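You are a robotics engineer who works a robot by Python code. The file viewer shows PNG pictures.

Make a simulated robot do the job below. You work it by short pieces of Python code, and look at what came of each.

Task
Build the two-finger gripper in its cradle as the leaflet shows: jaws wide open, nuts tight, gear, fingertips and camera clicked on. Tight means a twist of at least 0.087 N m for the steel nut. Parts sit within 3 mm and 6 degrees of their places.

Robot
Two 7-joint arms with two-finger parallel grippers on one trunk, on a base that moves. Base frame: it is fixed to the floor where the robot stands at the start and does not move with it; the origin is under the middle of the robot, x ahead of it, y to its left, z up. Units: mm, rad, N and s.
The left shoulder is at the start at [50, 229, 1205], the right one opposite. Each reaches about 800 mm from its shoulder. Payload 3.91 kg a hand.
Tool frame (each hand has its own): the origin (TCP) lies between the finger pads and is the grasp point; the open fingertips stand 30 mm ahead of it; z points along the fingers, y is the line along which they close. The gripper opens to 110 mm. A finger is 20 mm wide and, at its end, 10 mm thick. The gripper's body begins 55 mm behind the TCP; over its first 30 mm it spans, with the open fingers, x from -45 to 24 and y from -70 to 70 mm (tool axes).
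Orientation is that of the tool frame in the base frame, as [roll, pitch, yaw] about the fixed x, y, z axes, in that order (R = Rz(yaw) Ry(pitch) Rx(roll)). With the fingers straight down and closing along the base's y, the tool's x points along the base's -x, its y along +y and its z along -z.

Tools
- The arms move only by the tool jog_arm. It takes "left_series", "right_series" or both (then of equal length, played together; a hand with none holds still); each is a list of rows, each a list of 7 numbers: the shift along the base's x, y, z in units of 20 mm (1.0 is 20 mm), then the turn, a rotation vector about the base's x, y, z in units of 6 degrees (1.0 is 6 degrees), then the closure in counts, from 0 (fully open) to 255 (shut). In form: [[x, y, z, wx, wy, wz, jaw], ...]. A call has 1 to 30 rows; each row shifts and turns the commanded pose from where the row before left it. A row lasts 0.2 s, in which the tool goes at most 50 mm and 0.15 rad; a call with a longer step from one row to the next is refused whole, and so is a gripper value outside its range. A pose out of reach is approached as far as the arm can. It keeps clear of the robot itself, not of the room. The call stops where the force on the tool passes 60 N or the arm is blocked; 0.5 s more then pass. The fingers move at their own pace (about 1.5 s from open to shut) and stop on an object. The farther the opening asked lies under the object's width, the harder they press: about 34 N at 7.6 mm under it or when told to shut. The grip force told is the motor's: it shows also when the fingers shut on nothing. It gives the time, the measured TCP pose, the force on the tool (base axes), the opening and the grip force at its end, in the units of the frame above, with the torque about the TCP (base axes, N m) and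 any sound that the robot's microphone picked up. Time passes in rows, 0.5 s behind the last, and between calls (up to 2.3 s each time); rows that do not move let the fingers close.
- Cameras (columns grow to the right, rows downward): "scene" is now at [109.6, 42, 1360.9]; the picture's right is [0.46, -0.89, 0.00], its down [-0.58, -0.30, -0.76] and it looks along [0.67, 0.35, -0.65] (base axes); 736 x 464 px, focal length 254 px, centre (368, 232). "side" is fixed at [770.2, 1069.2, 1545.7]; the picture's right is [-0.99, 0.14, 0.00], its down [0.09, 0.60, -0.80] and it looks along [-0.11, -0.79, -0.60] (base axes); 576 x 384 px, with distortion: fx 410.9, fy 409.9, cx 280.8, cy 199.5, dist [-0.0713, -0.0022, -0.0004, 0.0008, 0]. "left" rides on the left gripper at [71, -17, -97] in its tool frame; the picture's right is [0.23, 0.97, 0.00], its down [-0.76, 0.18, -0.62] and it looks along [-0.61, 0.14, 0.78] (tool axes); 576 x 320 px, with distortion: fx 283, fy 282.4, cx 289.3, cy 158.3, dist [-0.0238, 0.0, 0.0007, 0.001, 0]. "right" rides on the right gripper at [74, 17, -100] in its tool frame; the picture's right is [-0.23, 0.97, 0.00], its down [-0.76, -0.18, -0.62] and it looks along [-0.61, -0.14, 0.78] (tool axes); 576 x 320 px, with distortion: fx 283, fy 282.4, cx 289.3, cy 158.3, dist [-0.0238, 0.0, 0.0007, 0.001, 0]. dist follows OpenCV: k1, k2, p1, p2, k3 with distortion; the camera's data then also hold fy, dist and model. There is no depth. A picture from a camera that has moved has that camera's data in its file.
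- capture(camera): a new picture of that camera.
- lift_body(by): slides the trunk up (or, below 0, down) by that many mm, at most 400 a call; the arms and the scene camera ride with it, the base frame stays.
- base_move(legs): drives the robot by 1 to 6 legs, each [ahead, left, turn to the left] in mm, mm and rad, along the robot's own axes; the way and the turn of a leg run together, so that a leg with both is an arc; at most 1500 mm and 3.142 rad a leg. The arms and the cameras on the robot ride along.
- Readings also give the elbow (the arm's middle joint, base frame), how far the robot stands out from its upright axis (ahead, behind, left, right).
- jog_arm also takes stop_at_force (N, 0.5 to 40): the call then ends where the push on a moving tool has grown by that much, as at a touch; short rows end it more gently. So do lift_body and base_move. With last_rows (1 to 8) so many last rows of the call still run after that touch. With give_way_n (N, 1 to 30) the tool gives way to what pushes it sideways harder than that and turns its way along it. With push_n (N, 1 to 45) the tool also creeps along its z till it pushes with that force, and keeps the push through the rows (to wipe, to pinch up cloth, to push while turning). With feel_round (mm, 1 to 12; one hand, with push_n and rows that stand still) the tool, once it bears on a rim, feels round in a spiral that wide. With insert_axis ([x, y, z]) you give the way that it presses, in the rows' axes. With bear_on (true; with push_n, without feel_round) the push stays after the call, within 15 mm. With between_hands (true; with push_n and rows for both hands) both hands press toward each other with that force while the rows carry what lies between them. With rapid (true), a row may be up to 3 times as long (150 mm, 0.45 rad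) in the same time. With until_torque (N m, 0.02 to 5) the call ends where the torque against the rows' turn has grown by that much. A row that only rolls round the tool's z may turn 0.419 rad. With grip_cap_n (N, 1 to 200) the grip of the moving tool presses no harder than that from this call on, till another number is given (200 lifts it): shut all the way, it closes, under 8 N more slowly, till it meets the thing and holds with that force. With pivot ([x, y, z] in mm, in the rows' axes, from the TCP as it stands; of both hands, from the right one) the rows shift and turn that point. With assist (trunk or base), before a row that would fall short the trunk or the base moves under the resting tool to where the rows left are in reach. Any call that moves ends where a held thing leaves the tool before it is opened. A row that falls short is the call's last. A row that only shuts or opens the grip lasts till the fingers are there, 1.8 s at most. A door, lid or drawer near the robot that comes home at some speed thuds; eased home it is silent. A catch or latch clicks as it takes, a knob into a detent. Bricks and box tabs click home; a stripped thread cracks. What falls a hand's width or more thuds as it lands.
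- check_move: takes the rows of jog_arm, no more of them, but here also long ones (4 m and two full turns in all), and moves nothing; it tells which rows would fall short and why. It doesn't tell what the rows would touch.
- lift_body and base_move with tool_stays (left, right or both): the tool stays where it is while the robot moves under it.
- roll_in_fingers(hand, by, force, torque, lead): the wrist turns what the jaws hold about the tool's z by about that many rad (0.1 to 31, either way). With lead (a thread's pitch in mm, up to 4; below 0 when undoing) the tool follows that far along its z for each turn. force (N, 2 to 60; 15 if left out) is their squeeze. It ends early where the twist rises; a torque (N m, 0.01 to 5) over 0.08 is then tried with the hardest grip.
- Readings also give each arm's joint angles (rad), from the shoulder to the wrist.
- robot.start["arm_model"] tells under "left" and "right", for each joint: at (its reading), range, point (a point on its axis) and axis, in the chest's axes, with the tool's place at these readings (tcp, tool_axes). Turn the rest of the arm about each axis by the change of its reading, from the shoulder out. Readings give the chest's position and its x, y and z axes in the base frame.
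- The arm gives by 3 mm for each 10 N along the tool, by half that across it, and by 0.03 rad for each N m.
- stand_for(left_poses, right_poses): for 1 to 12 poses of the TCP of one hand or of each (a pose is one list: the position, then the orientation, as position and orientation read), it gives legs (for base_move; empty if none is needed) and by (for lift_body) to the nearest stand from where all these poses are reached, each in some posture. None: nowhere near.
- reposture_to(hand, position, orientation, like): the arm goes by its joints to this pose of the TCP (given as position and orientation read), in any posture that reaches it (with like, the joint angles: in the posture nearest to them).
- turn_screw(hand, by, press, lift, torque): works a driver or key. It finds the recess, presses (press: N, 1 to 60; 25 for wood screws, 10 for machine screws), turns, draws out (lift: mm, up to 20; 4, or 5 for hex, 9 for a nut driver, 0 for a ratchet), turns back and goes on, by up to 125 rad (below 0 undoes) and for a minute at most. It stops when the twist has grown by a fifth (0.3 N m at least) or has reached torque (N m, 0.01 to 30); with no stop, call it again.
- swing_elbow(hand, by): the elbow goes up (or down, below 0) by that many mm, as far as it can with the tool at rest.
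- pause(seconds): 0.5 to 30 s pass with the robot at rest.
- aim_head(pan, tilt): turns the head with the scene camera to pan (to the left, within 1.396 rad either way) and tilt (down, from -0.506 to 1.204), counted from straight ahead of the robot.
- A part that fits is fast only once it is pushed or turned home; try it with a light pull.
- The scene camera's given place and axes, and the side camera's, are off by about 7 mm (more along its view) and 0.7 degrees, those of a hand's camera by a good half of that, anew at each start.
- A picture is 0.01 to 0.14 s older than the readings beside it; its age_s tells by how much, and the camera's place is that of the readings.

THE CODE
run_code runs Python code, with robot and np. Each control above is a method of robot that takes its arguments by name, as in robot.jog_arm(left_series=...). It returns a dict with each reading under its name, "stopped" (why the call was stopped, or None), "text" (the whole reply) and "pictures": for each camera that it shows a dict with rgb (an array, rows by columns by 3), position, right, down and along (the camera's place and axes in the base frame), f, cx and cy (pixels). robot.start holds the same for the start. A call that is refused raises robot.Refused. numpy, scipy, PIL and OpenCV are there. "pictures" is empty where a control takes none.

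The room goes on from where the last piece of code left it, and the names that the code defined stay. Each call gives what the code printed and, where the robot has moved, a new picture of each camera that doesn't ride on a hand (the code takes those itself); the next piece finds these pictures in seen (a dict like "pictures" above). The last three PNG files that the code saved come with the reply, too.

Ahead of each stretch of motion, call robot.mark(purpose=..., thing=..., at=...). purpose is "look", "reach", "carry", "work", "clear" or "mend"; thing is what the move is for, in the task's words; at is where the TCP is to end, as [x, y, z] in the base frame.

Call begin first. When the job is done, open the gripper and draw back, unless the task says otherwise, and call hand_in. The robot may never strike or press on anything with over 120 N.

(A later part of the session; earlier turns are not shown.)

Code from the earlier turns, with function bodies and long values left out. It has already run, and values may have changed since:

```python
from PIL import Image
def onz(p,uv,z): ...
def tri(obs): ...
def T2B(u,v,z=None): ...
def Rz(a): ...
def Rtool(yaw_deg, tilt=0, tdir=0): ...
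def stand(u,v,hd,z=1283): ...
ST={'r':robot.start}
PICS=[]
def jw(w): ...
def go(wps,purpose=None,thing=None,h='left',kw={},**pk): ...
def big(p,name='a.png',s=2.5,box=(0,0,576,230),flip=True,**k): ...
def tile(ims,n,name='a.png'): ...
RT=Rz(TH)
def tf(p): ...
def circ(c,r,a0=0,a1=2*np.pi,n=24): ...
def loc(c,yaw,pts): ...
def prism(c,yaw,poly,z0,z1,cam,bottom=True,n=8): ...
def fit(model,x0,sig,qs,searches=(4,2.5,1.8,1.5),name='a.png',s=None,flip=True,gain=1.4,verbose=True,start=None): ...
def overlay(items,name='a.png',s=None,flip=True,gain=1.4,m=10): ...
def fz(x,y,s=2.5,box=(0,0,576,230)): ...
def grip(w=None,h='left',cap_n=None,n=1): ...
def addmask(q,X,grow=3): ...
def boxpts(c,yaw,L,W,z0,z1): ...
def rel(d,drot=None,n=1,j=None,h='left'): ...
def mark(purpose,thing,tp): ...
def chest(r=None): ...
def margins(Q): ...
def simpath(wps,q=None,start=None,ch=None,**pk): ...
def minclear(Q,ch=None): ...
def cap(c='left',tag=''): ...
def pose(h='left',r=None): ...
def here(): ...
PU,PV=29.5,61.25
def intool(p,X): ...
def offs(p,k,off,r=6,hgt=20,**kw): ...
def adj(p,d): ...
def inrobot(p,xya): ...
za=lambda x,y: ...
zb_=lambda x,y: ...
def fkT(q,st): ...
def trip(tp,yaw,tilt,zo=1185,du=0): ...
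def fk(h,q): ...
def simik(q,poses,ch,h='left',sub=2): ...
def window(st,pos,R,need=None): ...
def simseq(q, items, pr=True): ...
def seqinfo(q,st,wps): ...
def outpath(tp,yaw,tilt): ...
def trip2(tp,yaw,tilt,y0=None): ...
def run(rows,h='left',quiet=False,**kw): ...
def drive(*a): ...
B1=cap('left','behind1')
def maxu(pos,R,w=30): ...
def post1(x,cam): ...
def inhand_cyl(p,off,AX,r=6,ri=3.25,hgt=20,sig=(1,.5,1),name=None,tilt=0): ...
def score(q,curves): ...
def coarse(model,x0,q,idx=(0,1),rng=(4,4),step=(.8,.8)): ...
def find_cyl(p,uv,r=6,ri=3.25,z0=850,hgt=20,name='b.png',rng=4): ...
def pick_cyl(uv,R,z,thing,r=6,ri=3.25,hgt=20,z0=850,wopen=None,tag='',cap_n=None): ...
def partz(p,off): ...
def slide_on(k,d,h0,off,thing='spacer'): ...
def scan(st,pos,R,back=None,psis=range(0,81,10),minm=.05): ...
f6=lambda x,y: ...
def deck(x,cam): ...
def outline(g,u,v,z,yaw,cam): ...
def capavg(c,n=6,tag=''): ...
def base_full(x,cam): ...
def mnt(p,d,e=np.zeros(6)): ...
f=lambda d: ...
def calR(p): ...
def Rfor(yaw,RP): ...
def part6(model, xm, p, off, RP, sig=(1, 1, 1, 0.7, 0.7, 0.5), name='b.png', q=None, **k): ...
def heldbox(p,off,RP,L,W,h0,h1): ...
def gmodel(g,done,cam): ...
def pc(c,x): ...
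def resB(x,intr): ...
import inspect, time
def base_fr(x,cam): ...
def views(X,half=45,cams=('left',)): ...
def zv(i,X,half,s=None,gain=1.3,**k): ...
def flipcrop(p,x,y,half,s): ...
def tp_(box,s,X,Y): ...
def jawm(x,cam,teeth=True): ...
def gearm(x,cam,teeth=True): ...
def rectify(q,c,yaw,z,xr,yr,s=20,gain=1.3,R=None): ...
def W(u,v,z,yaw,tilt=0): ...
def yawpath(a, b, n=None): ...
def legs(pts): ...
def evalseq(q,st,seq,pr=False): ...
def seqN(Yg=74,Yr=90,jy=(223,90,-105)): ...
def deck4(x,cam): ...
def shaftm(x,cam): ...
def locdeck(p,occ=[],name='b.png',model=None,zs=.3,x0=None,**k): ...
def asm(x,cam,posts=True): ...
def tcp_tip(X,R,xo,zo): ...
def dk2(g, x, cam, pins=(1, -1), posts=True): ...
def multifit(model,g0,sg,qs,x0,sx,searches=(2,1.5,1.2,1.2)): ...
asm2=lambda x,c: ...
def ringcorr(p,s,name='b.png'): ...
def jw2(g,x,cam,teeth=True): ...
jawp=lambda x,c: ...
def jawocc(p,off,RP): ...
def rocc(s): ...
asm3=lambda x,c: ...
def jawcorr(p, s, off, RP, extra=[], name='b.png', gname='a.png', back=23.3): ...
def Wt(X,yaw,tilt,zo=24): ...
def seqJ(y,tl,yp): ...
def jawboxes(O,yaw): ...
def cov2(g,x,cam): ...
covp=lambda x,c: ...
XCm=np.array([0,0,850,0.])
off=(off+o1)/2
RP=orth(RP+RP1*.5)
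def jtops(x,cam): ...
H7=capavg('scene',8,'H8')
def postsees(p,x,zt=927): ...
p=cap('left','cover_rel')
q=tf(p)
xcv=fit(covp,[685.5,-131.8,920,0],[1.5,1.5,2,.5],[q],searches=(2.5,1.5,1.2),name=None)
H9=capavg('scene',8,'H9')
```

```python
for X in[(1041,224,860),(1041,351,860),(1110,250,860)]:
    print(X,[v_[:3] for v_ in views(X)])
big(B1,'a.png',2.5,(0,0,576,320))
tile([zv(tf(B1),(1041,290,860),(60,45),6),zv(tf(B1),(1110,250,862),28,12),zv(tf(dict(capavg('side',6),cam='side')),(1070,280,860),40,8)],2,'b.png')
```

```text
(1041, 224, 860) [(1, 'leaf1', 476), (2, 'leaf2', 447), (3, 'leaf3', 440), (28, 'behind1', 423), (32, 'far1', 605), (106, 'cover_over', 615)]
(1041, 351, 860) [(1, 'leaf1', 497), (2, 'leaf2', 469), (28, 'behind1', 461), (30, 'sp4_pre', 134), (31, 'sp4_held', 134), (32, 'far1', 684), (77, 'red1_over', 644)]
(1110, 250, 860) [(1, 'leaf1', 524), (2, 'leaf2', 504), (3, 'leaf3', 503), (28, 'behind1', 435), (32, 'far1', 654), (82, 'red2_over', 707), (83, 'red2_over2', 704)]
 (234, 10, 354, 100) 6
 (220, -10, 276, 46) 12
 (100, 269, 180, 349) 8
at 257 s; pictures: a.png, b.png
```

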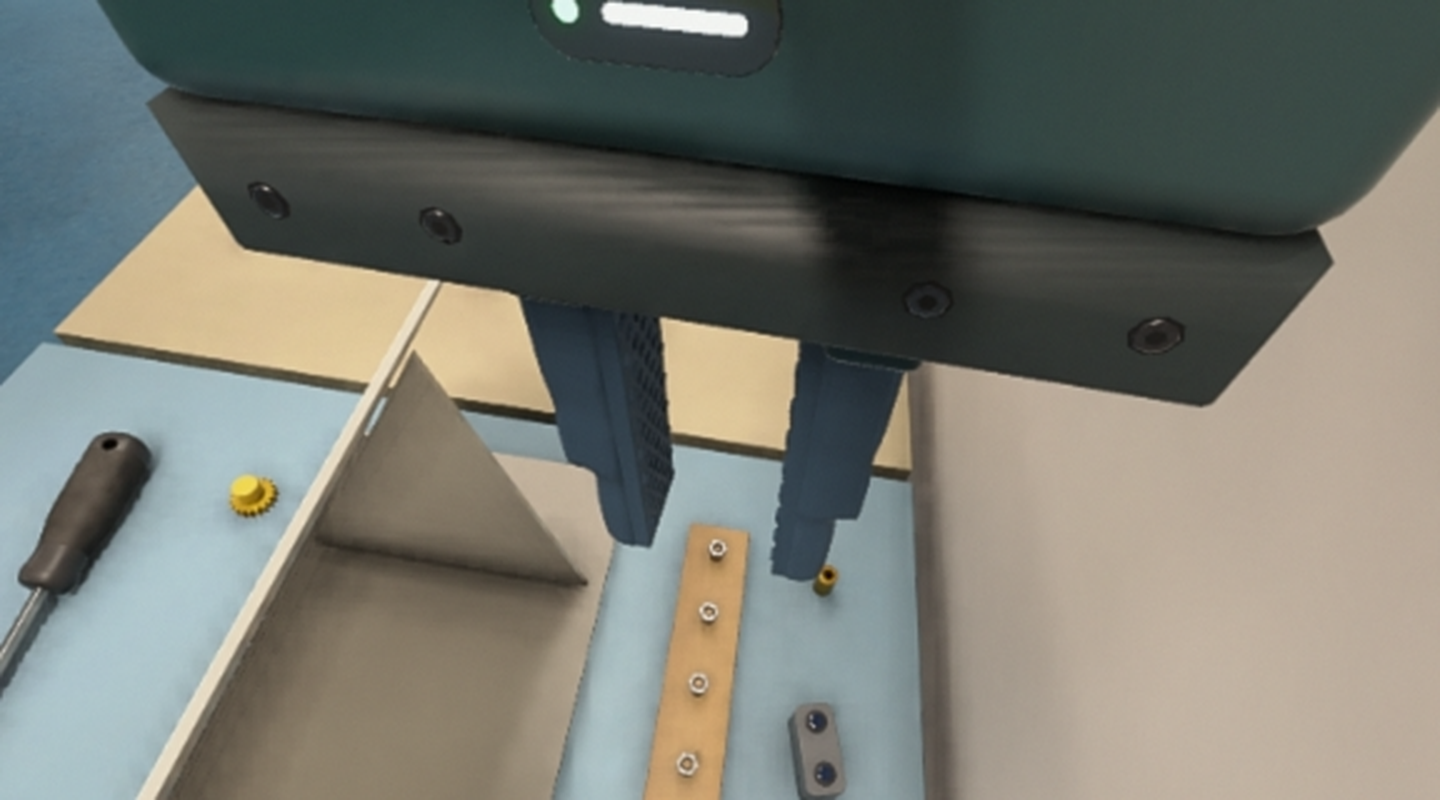

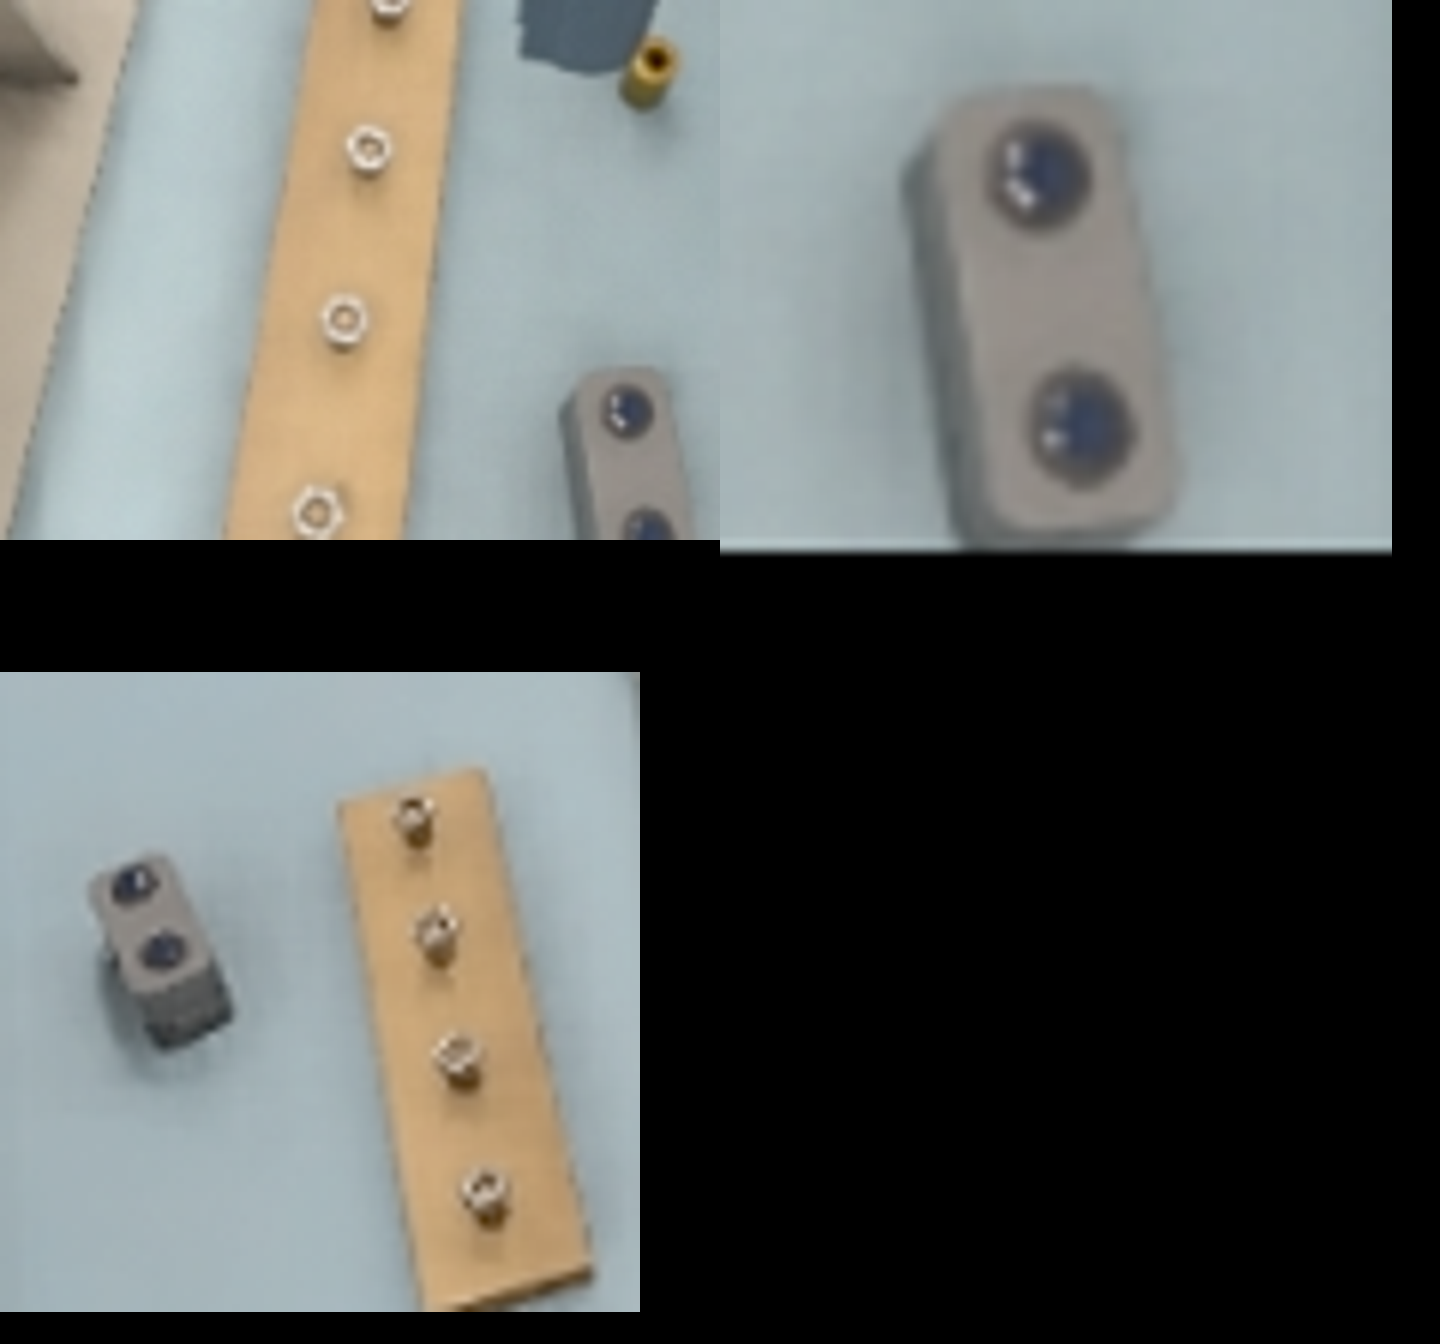

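```python
for i in(29,30): print(i,PICS[i].get('tag'),tf(PICS[i])['position'])
big(PICS[29],'a.png',2.5,(0,0,576,320)); big(PICS[30],'b.png',2.5,(0,0,576,320))
qS=tf(PICS[-1]); print(PICS[-1].get('cam'))
bS=(100,269,180,349)
side_pts=[(413,817),(436,935),(457,1055),(485,1188)]; b1_pts=[(687,764),(698,684),(708,612),(717,549)]
NUT=[]
for a,b in zip(side_pts,b1_pts):
    r=tri([(qS,np.array([bS[0]+a[0]/8-.5,bS[1]+(a[1]-672)/8-.5])),(tf(B1),fz(*b,2.5,(0,0,576,320)))]); print(r); NUT.append(r[0])
```

```text
29 behind2 [1012.8  275.1 1055.1]
30 sp4_pre [1023.5  283.7  974.8]
side
(array([1040.7,  232. ,  867.7]), [0.5, 0.5])
(array([1040.2,  273.9,  867. ]), [0.5, 0.5])
(array([1039.9,  315.7,  868.9]), [0.7, 0.7])
(array([1039.3,  357.5,  868.9]), [0.4, 0.4])
at 257 s; pictures: a.png, b.png
```

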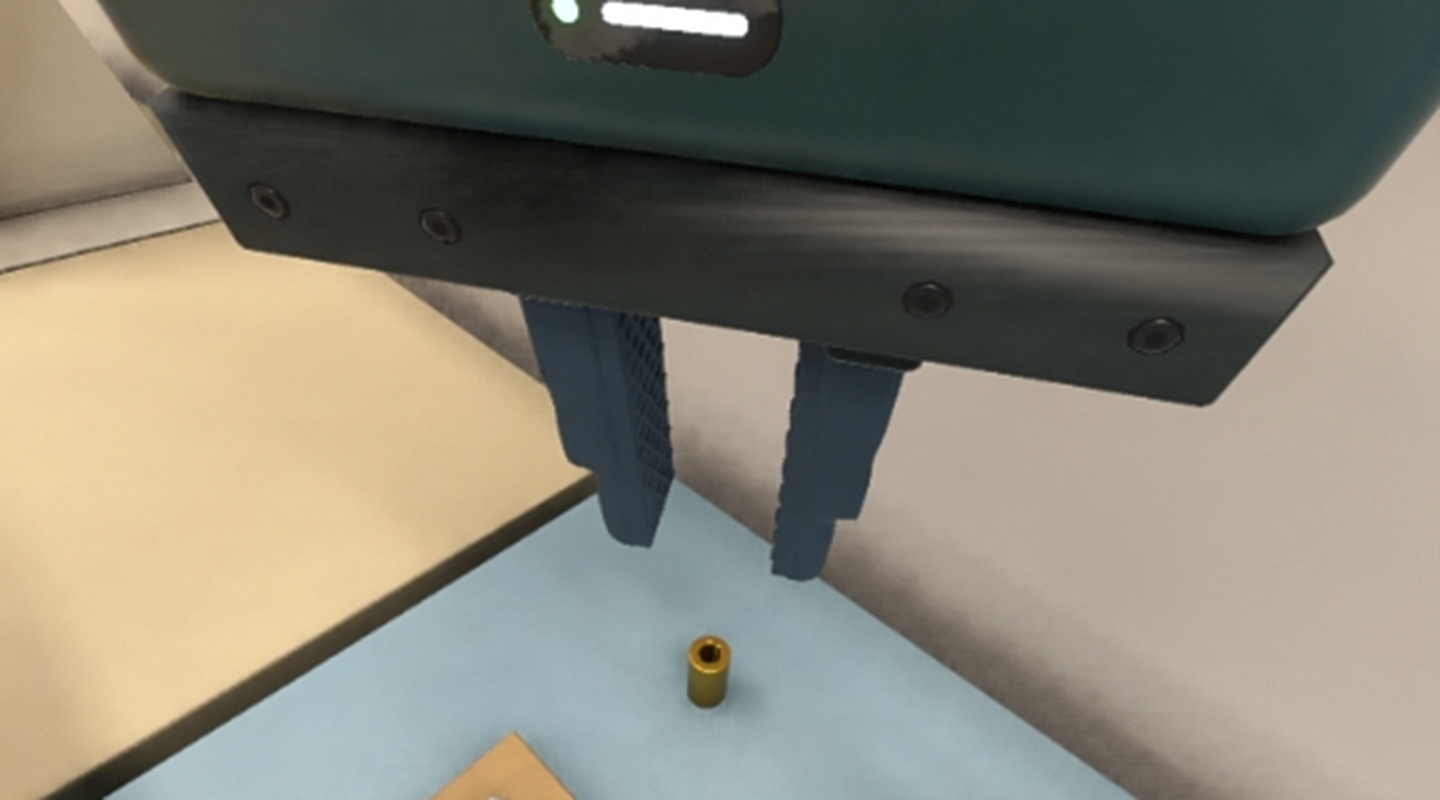

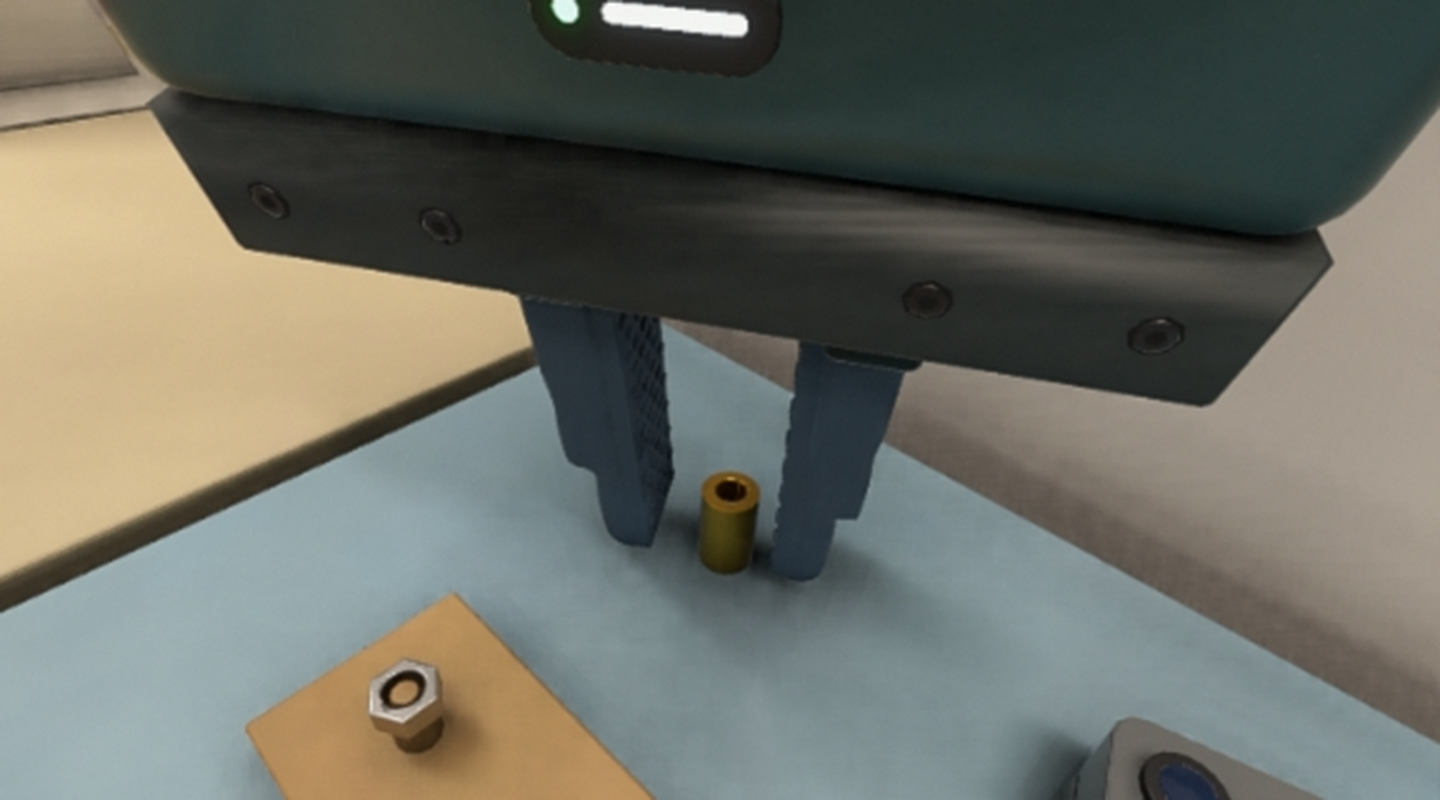

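```python
def hexm(x,cam,bottom=True,hole=True):
    u,v,zt,yaw,af,hh,rh=x; R_=af/np.sqrt(3); poly=[(R_*np.cos(np.radians(30+60*k)),R_*np.sin(np.radians(30+60*k))) for k in range(6)]
    out=prism((u,v),yaw,poly,zt-hh,zt,cam,bottom=bottom,n=5)
    if hole: out.append(circ([u,v,zt],rh,n=14))
    return out
q30=tf(PICS[30]); c0=tri([(q30,fz(404,690,2.5,(0,0,576,320))),(tf(B1),fz(717,549,2.5,(0,0,576,320)))]); print(c0)
x=coarse(hexm,[*c0[0],0,10,5,3.1],q30,idx=(3,),rng=(30,),step=(3,)); xn=fit(hexm,x,[1,1,.5,5,.3,.5,.3],[q30],searches=(2,1.5,1.2),name='a.png')
qnow=np.array(ST['r']['left_joint angles']); qup,inf=seqinfo(qnow,chest(),[W(684,-146,1020,90)]); print(inf)
PO={k:(686+i*PU,-131.8+j*PV) for k,(i,j) in dict(FL=(-1,1),FR=(-1,-1),BL=(1,1),BR=(1,-1)).items()}
def cyc(n,post,yn=90,yp=90,first=False):
    u,v=NUT[n][:2]; P_=PO[post]
    return [('out%d'%n,[(850,-135,1015,yp),(1030,-105,985,yn),(1045,60,965,yn),(u,v-20,935,yn),(u,v,894,yn)]),
            ('back'+post,[(u,v,925,yn),(1045,60,965,yn),(1030,-105,985,yn),(850,-135,1015,yp),(P_[0],P_[1],1015,yp),(P_[0],P_[1],950,yp),(P_[0],P_[1],1015,yp)])]
def evalfull(q,st,seq):
    wm,wf=9,999
    for nm,pts in seq:
        Q,e=simpath(legs(pts),q=q,start=fkT(q,st),ch=st,vmax=40); q=Q[-1]; wm=min(wm,margins(Q)[0]-(e>2)); 
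        if wm<0: return wm,-99
        mc=minclear(Q[::2],st); wf=min(wf,mc['fore'],mc['upper'])
    return wm,wf
seqA=sum([cyc(n,k) for n,k in zip(range(4),['FL','FR','BL','BR'])],[])
t0=time.time(); out=[]
for u,v in[(308,222),(308,180),(308,130),(280,260),(280,200),(250,260),(250,200)]:
    for hd in(-88,-80,-72,-64,-55):
        out.append((*evalfull(qup,stand(u,v,hd,1268),seqA),u,v,hd))
print(time.time()-t0); print([(round(float(a),2),*b) for a,*b in out if a>-.5])
```

```text
(array([1038.9,  356.6,  870.9]), [0.1, 0.1])
fit [1038.67, 356.65, 870.84, 29.33, 9.67, 4.88, 3.28] 
  sd [0.1, 0.34, 0.47, 2.29, 0.15, 0.26, 0.11] med px 0.23
m(0.41, 4) e0 psi90 fore101 up96 oth131 dq0.08 [0.9, 1.4, -1.0]
6.063835382461548
[(0.01, 23, 308, 222, -88), (0.16, 32, 308, 222, -80), (0.16, 27, 308, 222, -72), (0.01, 13, 308, 180, -88), (0.02, 32, 308, 180, -80), (0.17, 31, 308, 180, -72), (0.19, 19, 308, 180, -64), (0.01, 11, 308, 130, -80), (0.12, 29, 308, 130, -72), (0.18, 25, 308, 130, -64), (0.21, 2, 308, 130, -55), (0.16, 21, 280, 260, -88), (0.01, -26, 280, 200, -88), (0.21, 23, 280, 200, -80), (0.16, 23, 280, 200, -72)]
at 257 s; pictures: a.png
```

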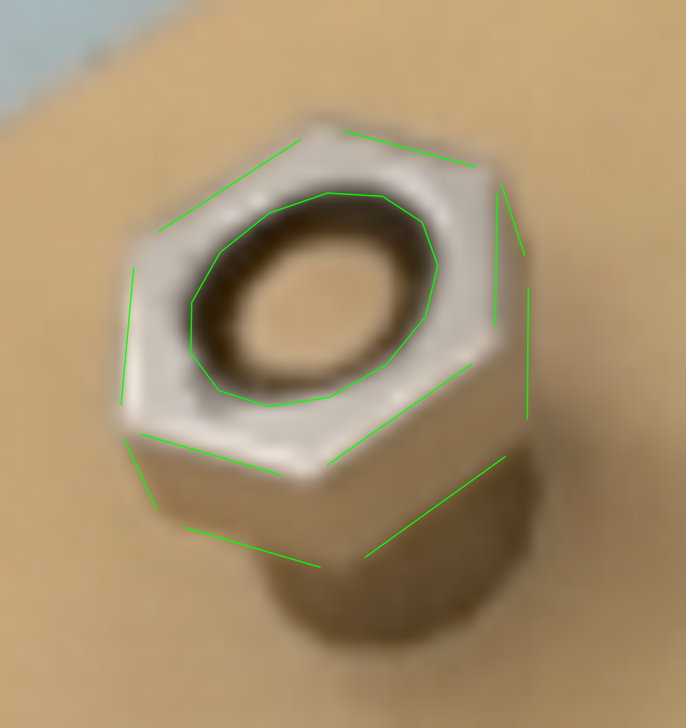

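```python
for stn in[(308,222,-80),(308,215,-78),(305,225,-82)]:
    print(stn); evalseq(qup,stand(*stn,1269),seqA,True)
qb1_=tf(B1); NX=[]; its=[]
for n,b in enumerate(b1_pts):
    c=onz(qb1_,fz(*b,2.5,(0,0,576,320)),870.8); m=lambda x,c_:hexm(x,c_,bottom=False)[:]
    x=coarse(m,[*c,0,9.9,5,3.2],qb1_,idx=(3,),rng=(30,),step=(3,)); x=fit(m,x,[1,1,0,8,0,0,0],[qb1_],searches=(1.2,1.0),name=None,verbose=False); NX.append(x); its.append((qb1_,m(x,qb1_['position']))); print(x[:4])
overlay(its,'a.png',s=20,m=5)
```

```text
(308, 222, -80)
   out0: m(0.46, 4) e0 psi26 fore38 up87 wr71 body44 cam109 tips79 dq0.18 [0.6, 1.8, -1.7, 1.2, -0.7, 0.7, -1.2]
   backFL: m(0.31, 4) e0 psi98 fore45 up72 wr71 body45 cam109 tips98 dq0.19 [0.8, 1.2, -1.0, 2.2, -1.8, 1.6, 0.7]
   out1: m(0.34, 4) e0 psi19 fore38 up79 wr70 body45 cam109 tips99 dq0.21 [0.6, 1.8, -1.9, 1.1, -0.5, 0.7, -1.4]
   backFR: m(0.24, 6) e0 psi112 fore42 up77 wr71 body45 cam109 tips105 dq0.19 [1.0, 0.8, -0.9, 1.7, -1.9, 1.8, 0.5]
   out2: m(0.25, 6) e0 psi12 fore38 up77 wr71 body45 cam109 tips106 dq0.20 [0.6, 1.8, -2.0, 1.1, -0.3, 0.7, -1.6]
   backBL: m(0.38, 6) e0 psi97 fore38 up72 wr72 body44 cam109 tips88 dq0.19 [0.6, 1.3, -0.7, 2.1, -1.8, 1.6, 0.5]
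   out3: m(0.34, 3) e0 psi4 fore36 up74 wr71 body45 cam109 tips91 dq0.22 [0.7, 1.8, -2.2, 1.0, -0.1, 0.7, -1.8]
   backBR: m(0.17, 6) e0 psi120 fore33 up69 wr70 body45 cam109 tips106 dq0.25 [0.8, 0.9, -0.7, 1.6, -2.0, 1.8, 0.3]
(308, 215, -78)
   out0: m(0.46, 6) e0 psi29 fore37 up85 wr71 body40 cam109 tips71 dq0.18 [0.6, 1.7, -1.7, 1.2, -0.8, 0.7, -1.2]
   backFL: m(0.31, 4) e0 psi100 fore44 up70 wr71 body45 cam109 tips98 dq0.19 [0.9, 1.2, -1.0, 2.2, -1.8, 1.6, 0.7]
   out1: m(0.35, 4) e0 psi22 fore37 up76 wr70 body45 cam109 tips99 dq0.21 [0.6, 1.8, -1.8, 1.1, -0.6, 0.7, -1.4]
   backFR: m(0.23, 6) e0 psi113 fore41 up75 wr71 body45 cam109 tips105 dq0.19 [1.0, 0.8, -1.0, 1.7, -1.9, 1.8, 0.5]
   out2: m(0.24, 6) e0 psi14 fore37 up75 wr71 body45 cam109 tips106 dq0.20 [0.6, 1.8, -1.9, 1.1, -0.4, 0.7, -1.6]
   backBL: m(0.36, 6) e0 psi99 fore37 up68 wr72 body44 cam109 tips88 dq0.19 [0.6, 1.3, -0.7, 2.1, -1.8, 1.6, 0.5]
   out3: m(0.36, 6) e0 psi6 fore36 up72 wr71 body45 cam109 tips91 dq0.21 [0.6, 1.8, -2.1, 1.0, -0.2, 0.7, -1.8]
   backBR: m(0.17, 6) e0 psi120 fore32 up69 wr70 body45 cam109 tips106 dq0.23 [0.8, 0.8, -0.7, 1.6, -2.0, 1.8, 0.3]
(305, 225, -82)
   out0: m(0.45, 4) e0 psi23 fore38 up91 wr71 body45 cam109 tips90 dq0.19 [0.6, 1.8, -1.8, 1.1, -0.6, 0.7, -1.3]
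   backFL: m(0.3, 4) e0 psi96 fore45 up79 wr71 body45 cam109 tips98 dq0.19 [0.8, 1.3, -1.0, 2.2, -1.8, 1.6, 0.7]
   out1: m(0.33, 4) e0 psi16 fore38 up87 wr70 body45 cam109 tips99 dq0.21 [0.7, 1.8, -2.0, 1.1, -0.4, 0.7, -1.5]
   backFR: m(0.25, 6) e0 psi111 fore44 up81 wr71 body45 cam109 tips105 dq0.19 [0.9, 0.9, -0.9, 1.7, -1.9, 1.8, 0.5]
   out2: m(0.26, 6) e0 psi9 fore37 up81 wr71 body45 cam109 tips106 dq0.21 [0.7, 1.8, -2.1, 1.1, -0.2, 0.7, -1.7]
   backBL: m(0.4, 4) e0 psi94 fore40 up80 wr72 body44 cam109 tips88 dq0.21 [0.6, 1.4, -0.7, 2.1, -1.8, 1.5, 0.5]
   out3: m(0.21, 3) e0 psi0 fore35 up80 wr71 body45 cam109 tips91 dq0.24 [0.8, 1.8, -2.4, 1.0, 0.0, 0.7, -1.9]
   backBR: m(0.17, 6) e0 psi119 fore33 up73 wr70 body45 cam109 tips106 dq0.29 [0.8, 0.9, -0.6, 1.7, -2.0, 1.8, 0.3]
[1040.3  231.6  870.8  -31.6]
[1039.7  273.2  870.8    0.4]
[1039.2  314.9  870.8    7.3]
[1039.2  356.7  870.8    0.7]
at 257 s; pictures: a.png
```

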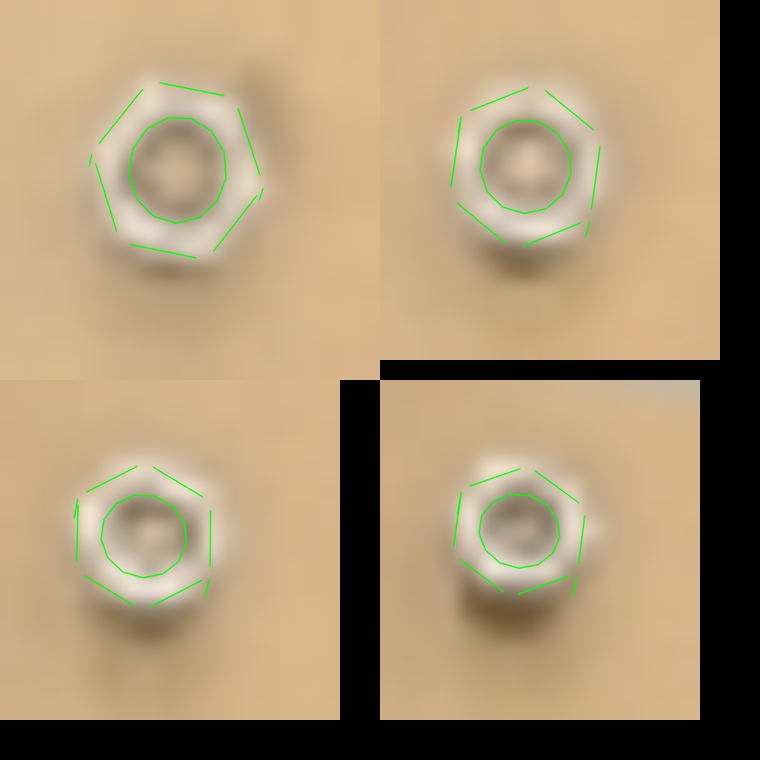

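```python
t=here(); go([W(t[0]+1,t[1],1018,90)],'clear','cover',vmax=25)
p=cap('left','after_cover'); AC=p; big(p,'c.png',2.5,(0,0,576,320))
drive(307,222,-80,'reach','nut')
def outw(n,yn,yp=None,zh=915):
    u,v=NX[n][:2]; y0=yp if yp is not None else yn
    return [W(850,-135,1015,y0+(yn-y0)*.3)+(jw(30),),W(1030,-105,985,y0+(yn-y0)*.7),W(1045,60,965,yn)+(jw(22),),W(u,v-25,zh+22,yn),W(u,v,zh,yn)]
yn=118.4; wps=outw(0,yn,99)
q1,inf=seqinfo(np.array(ST['r']['left_joint angles']),chest(),wps+[W(*NX[0][:2],895,yn)]); print(inf)
```

```text
t=258.6 stop=None T=[ 686.8 -145.6 1016.2] F=[0.2, -0.2, 0.1] M=[0.01, -0.03, -0.01] w=83.8 g=0.0 q=[0.871, 1.433, -1.038, 2.093, -1.728, 1.477, 0.623] elbT=[ 848.   108.9 1236. ] chest=[258.4, 263.7, 1269.6]
  >> left joints allow a turn about the tool's z of: [3.491, -2.269]
  >> stops so far: 1
   read-cmd [1.31, -0.39, -1.87]
   err [1.4, -0.43, -1.8] [0.02, 0.16, -0.08]
base T [306.7 222.5] -80.34 None
t=259.7 stop=None T=[ 732.2  -64.3 1016.3] F=[0.2, 0.3, -0.6] M=[0.07, 0.0, 0.01] w=83.8 g=0.0 q=[0.869, 1.438, -1.038, 2.096, -1.726, 1.47, 0.623] elbT=[ 853.4  210.  1240.3] chest=[251.2, 285.1, 1269.7]
  >> stops so far: 1
m(0.46, 4) e0 psi25 fore39 up87 oth40 dq0.18 [0.6, 1.8, -1.8]
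at 260 s; pictures: scene, side, c.png
```

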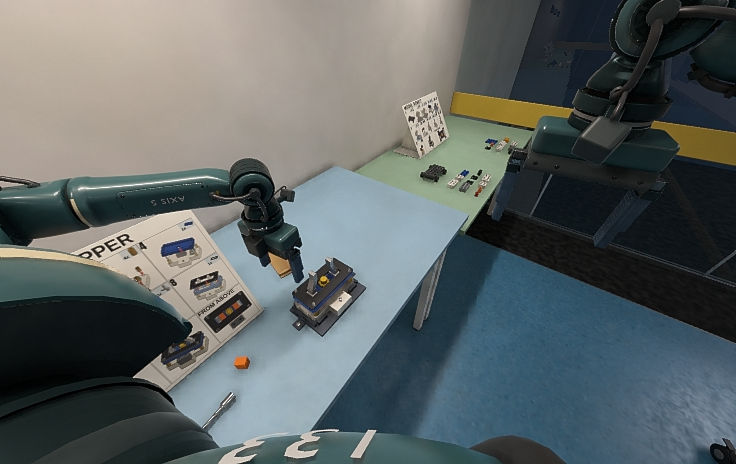

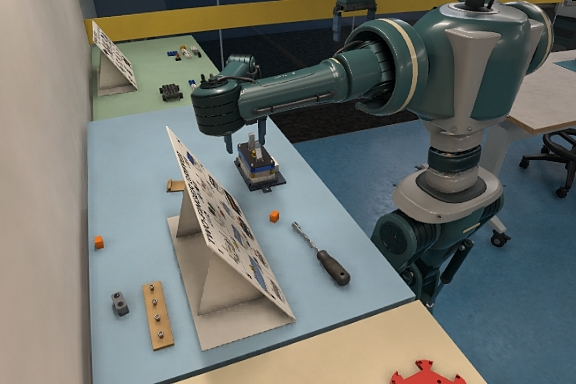

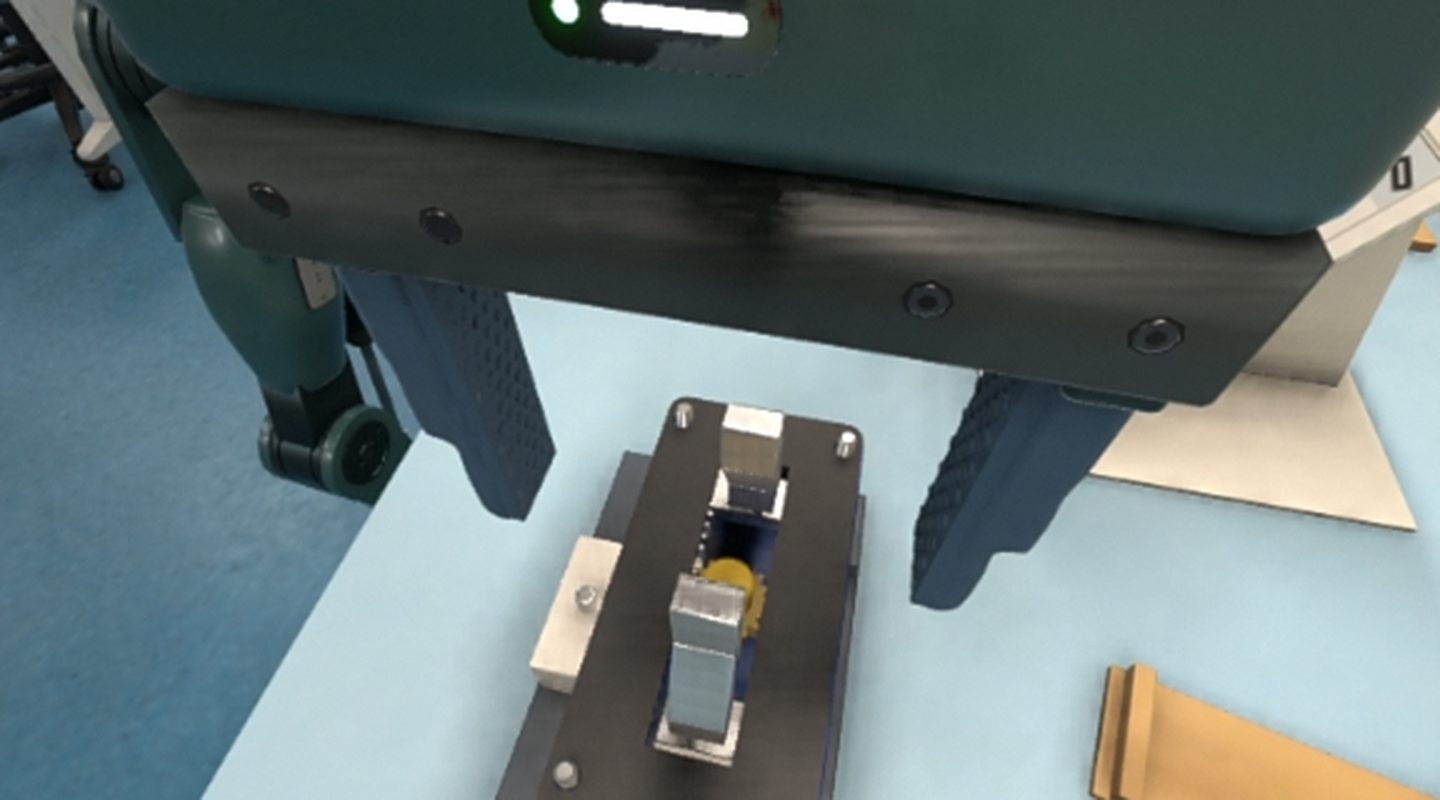

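```python
p=cap('left','cover_back'); CB=p; Image.fromarray(zv(tf(p),(700,-100,915),(90,60),7,gain=1.5)).save('c.png')
go(wps,'reach','nut',vmax=36,blend=25)
p=cap('left','nut0_hover'); N0H=p; big(p,'a.png',2.5,(0,0,576,320))
def findnut(p,x0,name='b.png',rng=2.4,yr=30,sig=(1,1,.15,6,0,0,0),**k):
    q=tf(p); x0=np.array(x0,float); x=coarse(hexm,x0,q,idx=(0,1),rng=(rng,rng),step=(.6,.6)); x=coarse(hexm,x,q,idx=(3,),rng=(yr,),step=(3,))
    return fit(hexm,x,sig,[q],searches=(1.5,1.2,1.0),name=name,**k)
NS=[9.8,5.0,3.25]
xn=findnut(p,[*NX[0][:2],870.7,NX[0][3],*NS]); print(intool(p,xn[:3]))
for n in(1,2):
    x=findnut(p,[*NX[n][:2],870.7,0,*NS],name=None)
```

```text
(258, -27, 438, 93) 7
t=264.8 stop=None T=[1040.7  231.5  913.2] F=[-0.1, 0.5, -0.7] M=[-0.03, -0.01, 0.04] w=21.9 g=0.0 q=[0.592, 1.826, -1.716, 1.208, -0.702, 0.731, -0.721] elbT=[ 840.5  297.4 1313.6] chest=[251.3, 285.1, 1269.8]
  >> left joints allow a turn about the tool's z of: [2.443, -4.538]
  >> stops so far: 1
   read-cmd [0.46, -0.09, -1.8]
   err [0.46, -0.09, -1.8] [-0.26, 0.04, -0.17]
fit [1041.04, 230.37, 870.69, -27.96, 9.8, 5.0, 3.25] 
  sd [0.12, 0.12, 0.15, 2.77, 0.0, 0.0, 0.0] med px 0.17
[ 1.4  0.  42.8]
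numpy/_core/fromnumeric.py:3860: RuntimeWarning: Mean of empty slice.
  return _methods._mean(a, axis=axis, dtype=dtype,
numpy/_core/_methods.py:144: RuntimeWarning: invalid value encountered in scalar divide
  ret = ret.dtype.type(ret / rcount)
fit [1037.34, 270.78, 870.7, -30.0, 9.8, 5.0, 3.25] 
  sd [1.0, 1.0, 0.15, 6.0, 0.0, 0.0, 0.0] med px nan
fit [1036.82, 312.54, 870.7, -30.0, 9.8, 5.0, 3.25] 
  sd [1.0, 1.0, 0.15, 6.0, 0.0, 0.0, 0.0] med px nan
at 265 s; pictures: scene, side, c.png, a.png, b.png
```

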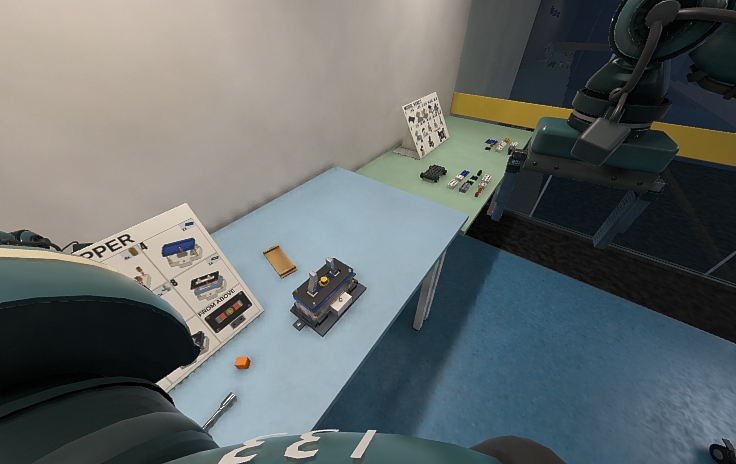

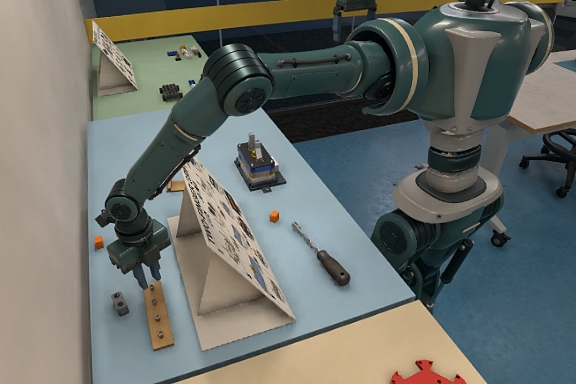

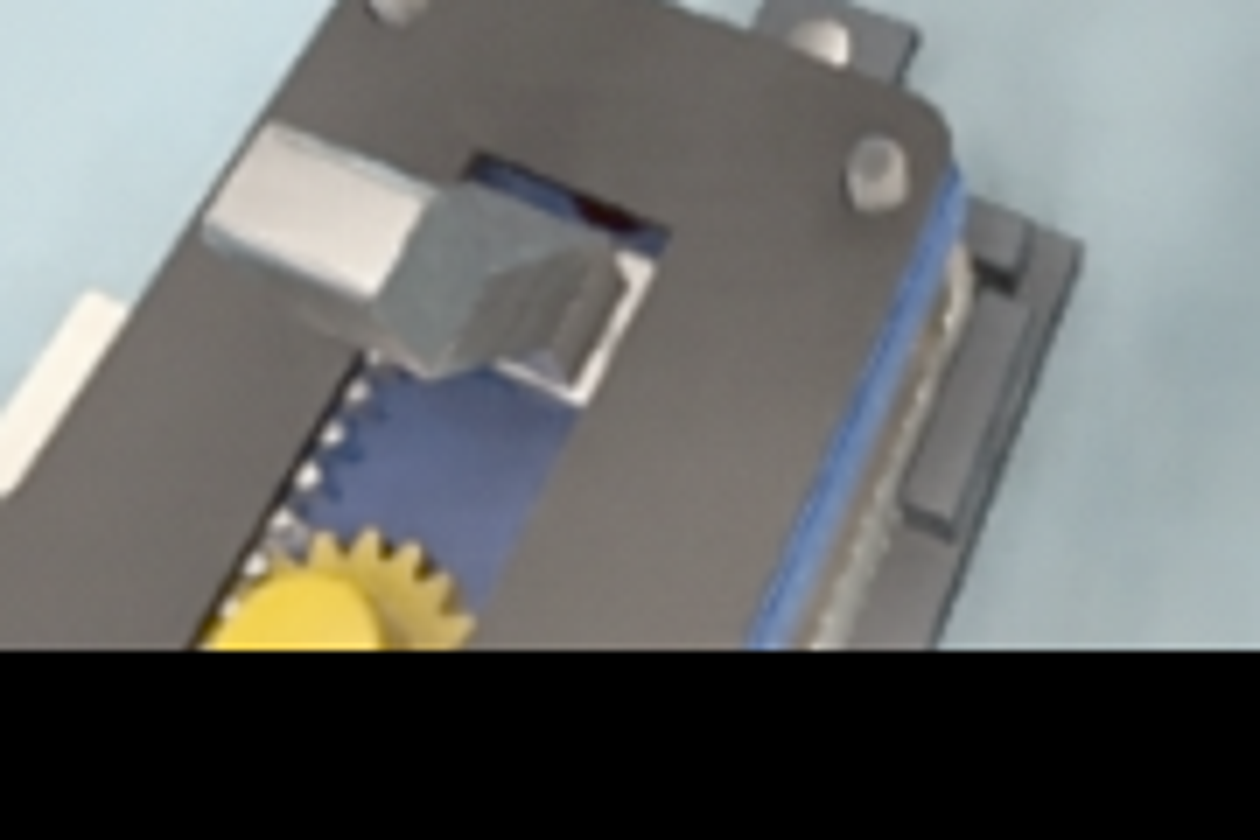

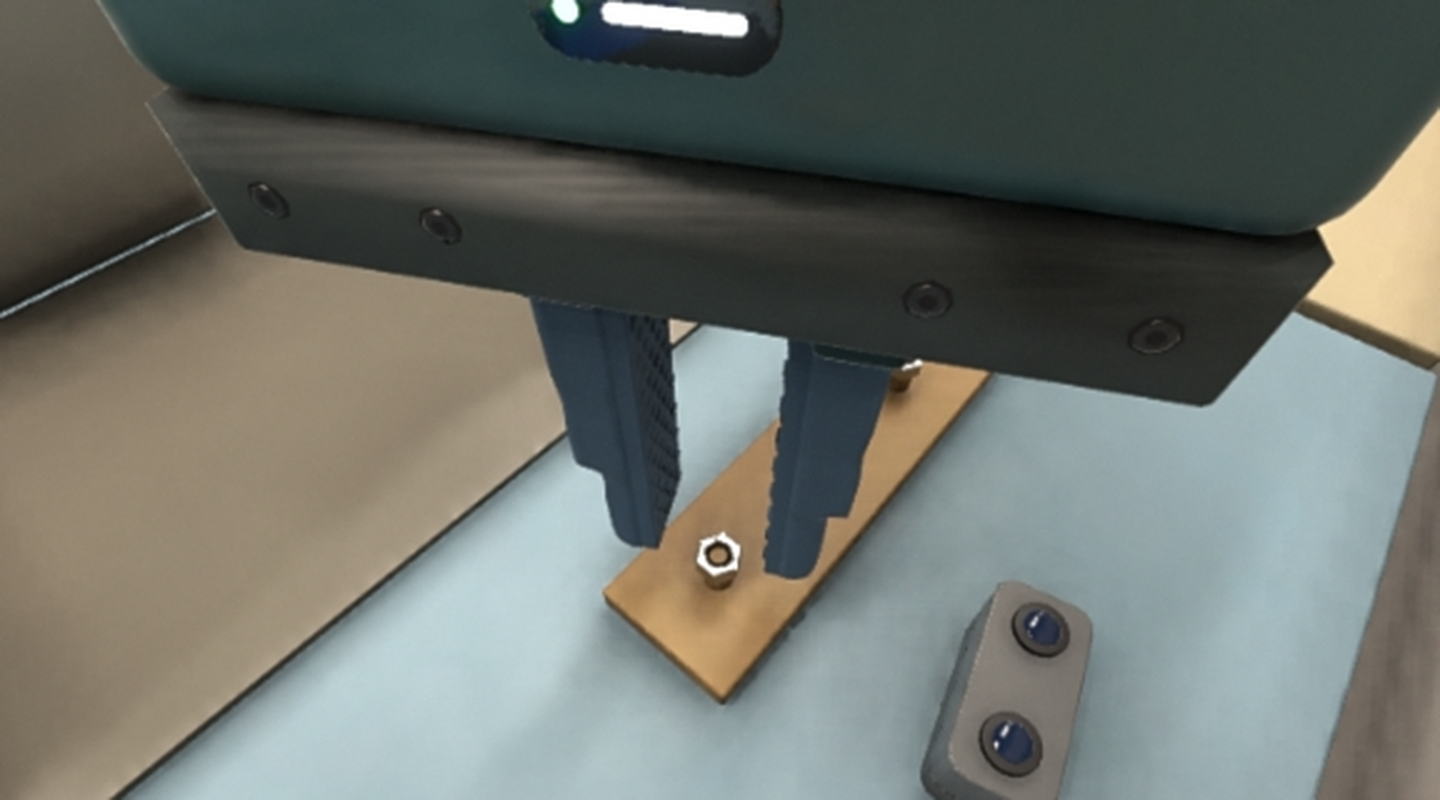

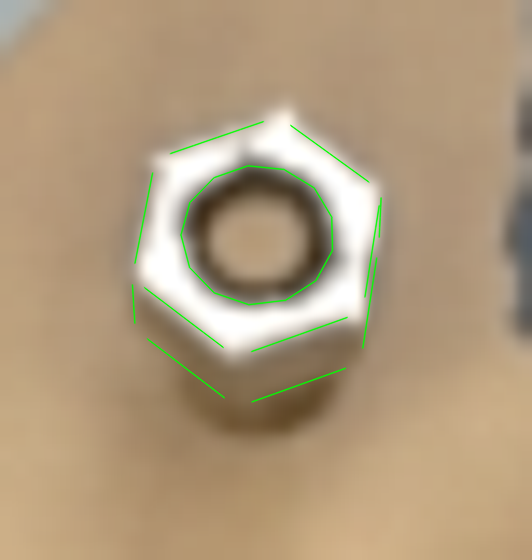

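```python
def picknut(xn,yn,tag):
    Rn=Rtool(yn); go([(T2B(xn[0],xn[1],896.8),Rn,jw(17))],'reach','nut',vmax=10,kw=dict(stop_at_force=6))
    p=cap('left',tag+'_pre'); x=findnut(p,xn,name='b.png',yr=6,sig=(1,1,.5,4,0,0,0)); o=intool(p,x[:3]); print('nut top in tool',o); return p,x,o
yn=122; p,x,o=picknut(xn,yn,'nut0')
```

```text
t=266.1 stop=None T=[1041.7  229.9  897.6] F=[0.2, -0.9, 0.3] M=[0.0, -0.02, -0.03] w=17.8 g=0.0 q=[0.574, 1.778, -1.726, 1.171, -0.684, 0.712, -0.656] elbT=[ 843.1  284.2 1305.6] chest=[251.3, 285.0, 1269.8]
  >> left joints allow a turn about the tool's z of: [2.443, -3.84]
  >> stops so far: 1
   read-cmd [0.9, -0.21, -0.68]
   err [0.69, -0.43, 0.8] [0.27, 0.14, 0.18]
fit [1040.85, 231.03, 870.65, -25.47, 9.8, 5.0, 3.25] 
  sd [0.21, 0.22, 0.48, 2.59, 0.0, 0.0, 0.0] med px 0.2
nut top in tool [-0.7 -0.3 27.4]
at 266 s; pictures: scene, side, b.png
```

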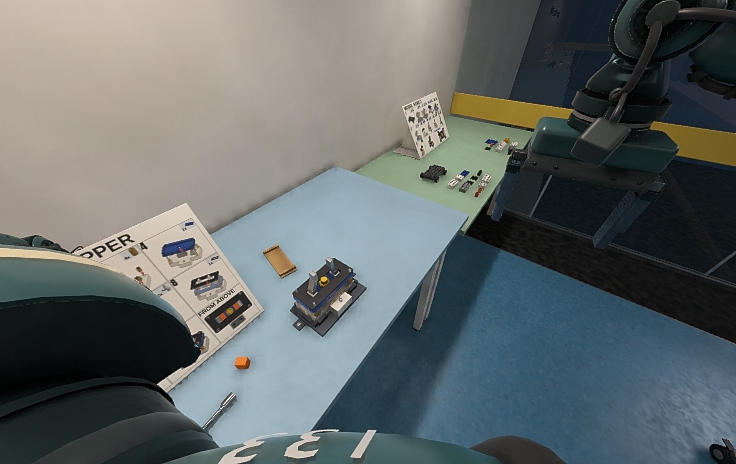

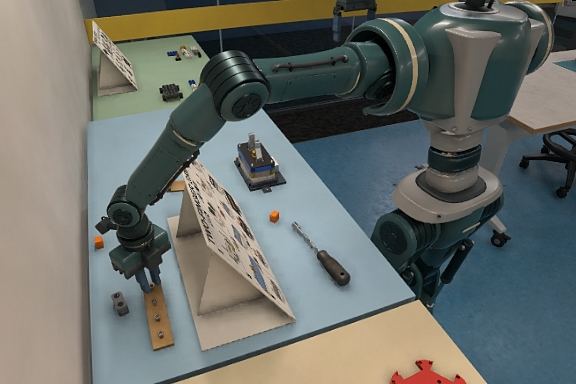

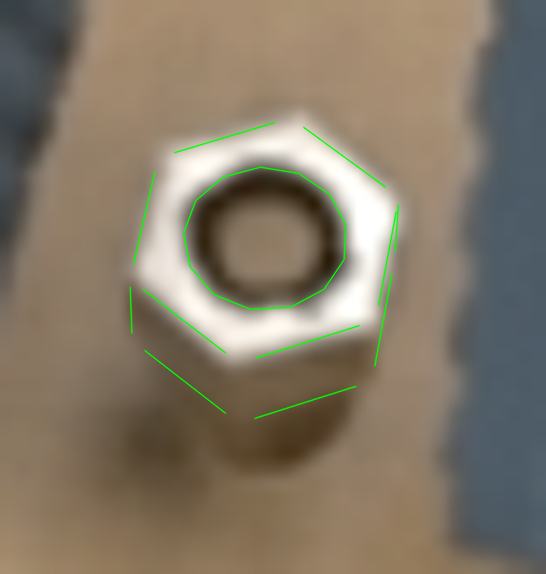

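```python
def closenut(x,o,tag,k=1.0):
    Rn=pose()[1]; d=RT.T@Rn@np.array([o[0]*.8,o[1]*.8,(o[2]-25.9)])*k
    if np.abs(d).max()>.45: run(rel(d,j=jw(14)),quiet=True)
    grip()
    p=cap('left',tag+'_held'); x=findnut(p,x,name='b.png',yr=6,rng=1.2,sig=(1,1,.5,4,0,0,0)); o=intool(p,x[:3]); print('nut top in tool',o)
    return p,x,o,p['tool'][1].T@RT@Rz(np.radians(x[3]))
p,x,off,RP=closenut(x,o,'nut0'); XNm=np.array([0,0,850,0,*NS])
```

```text
t=267.4 stop=None T=[1040.   229.8  897.3] F=[-1.0, -0.1, 0.4] M=[-0.02, 0.01, -0.01] w=9.1 g=34.5 q=[0.574, 1.777, -1.73, 1.173, -0.681, 0.709, -0.66] elbT=[ 843.1  284.2 1305.6] chest=[251.3, 285.1, 1269.8]
  >> left joints allow a turn about the tool's z of: [2.443, -3.84]
  >> stops so far: 1
   read-cmd [-0.81, -0.94, 0.55]
fit [1040.4, 230.44, 870.64, -28.86, 9.8, 5.0, 3.25] 
  sd [0.31, 0.28, 0.48, 3.52, 0.0, 0.0, 0.0] med px 0.11
nut top in tool [ 0.1  0.  26.7]
at 267 s; pictures: scene, side, b.png
```

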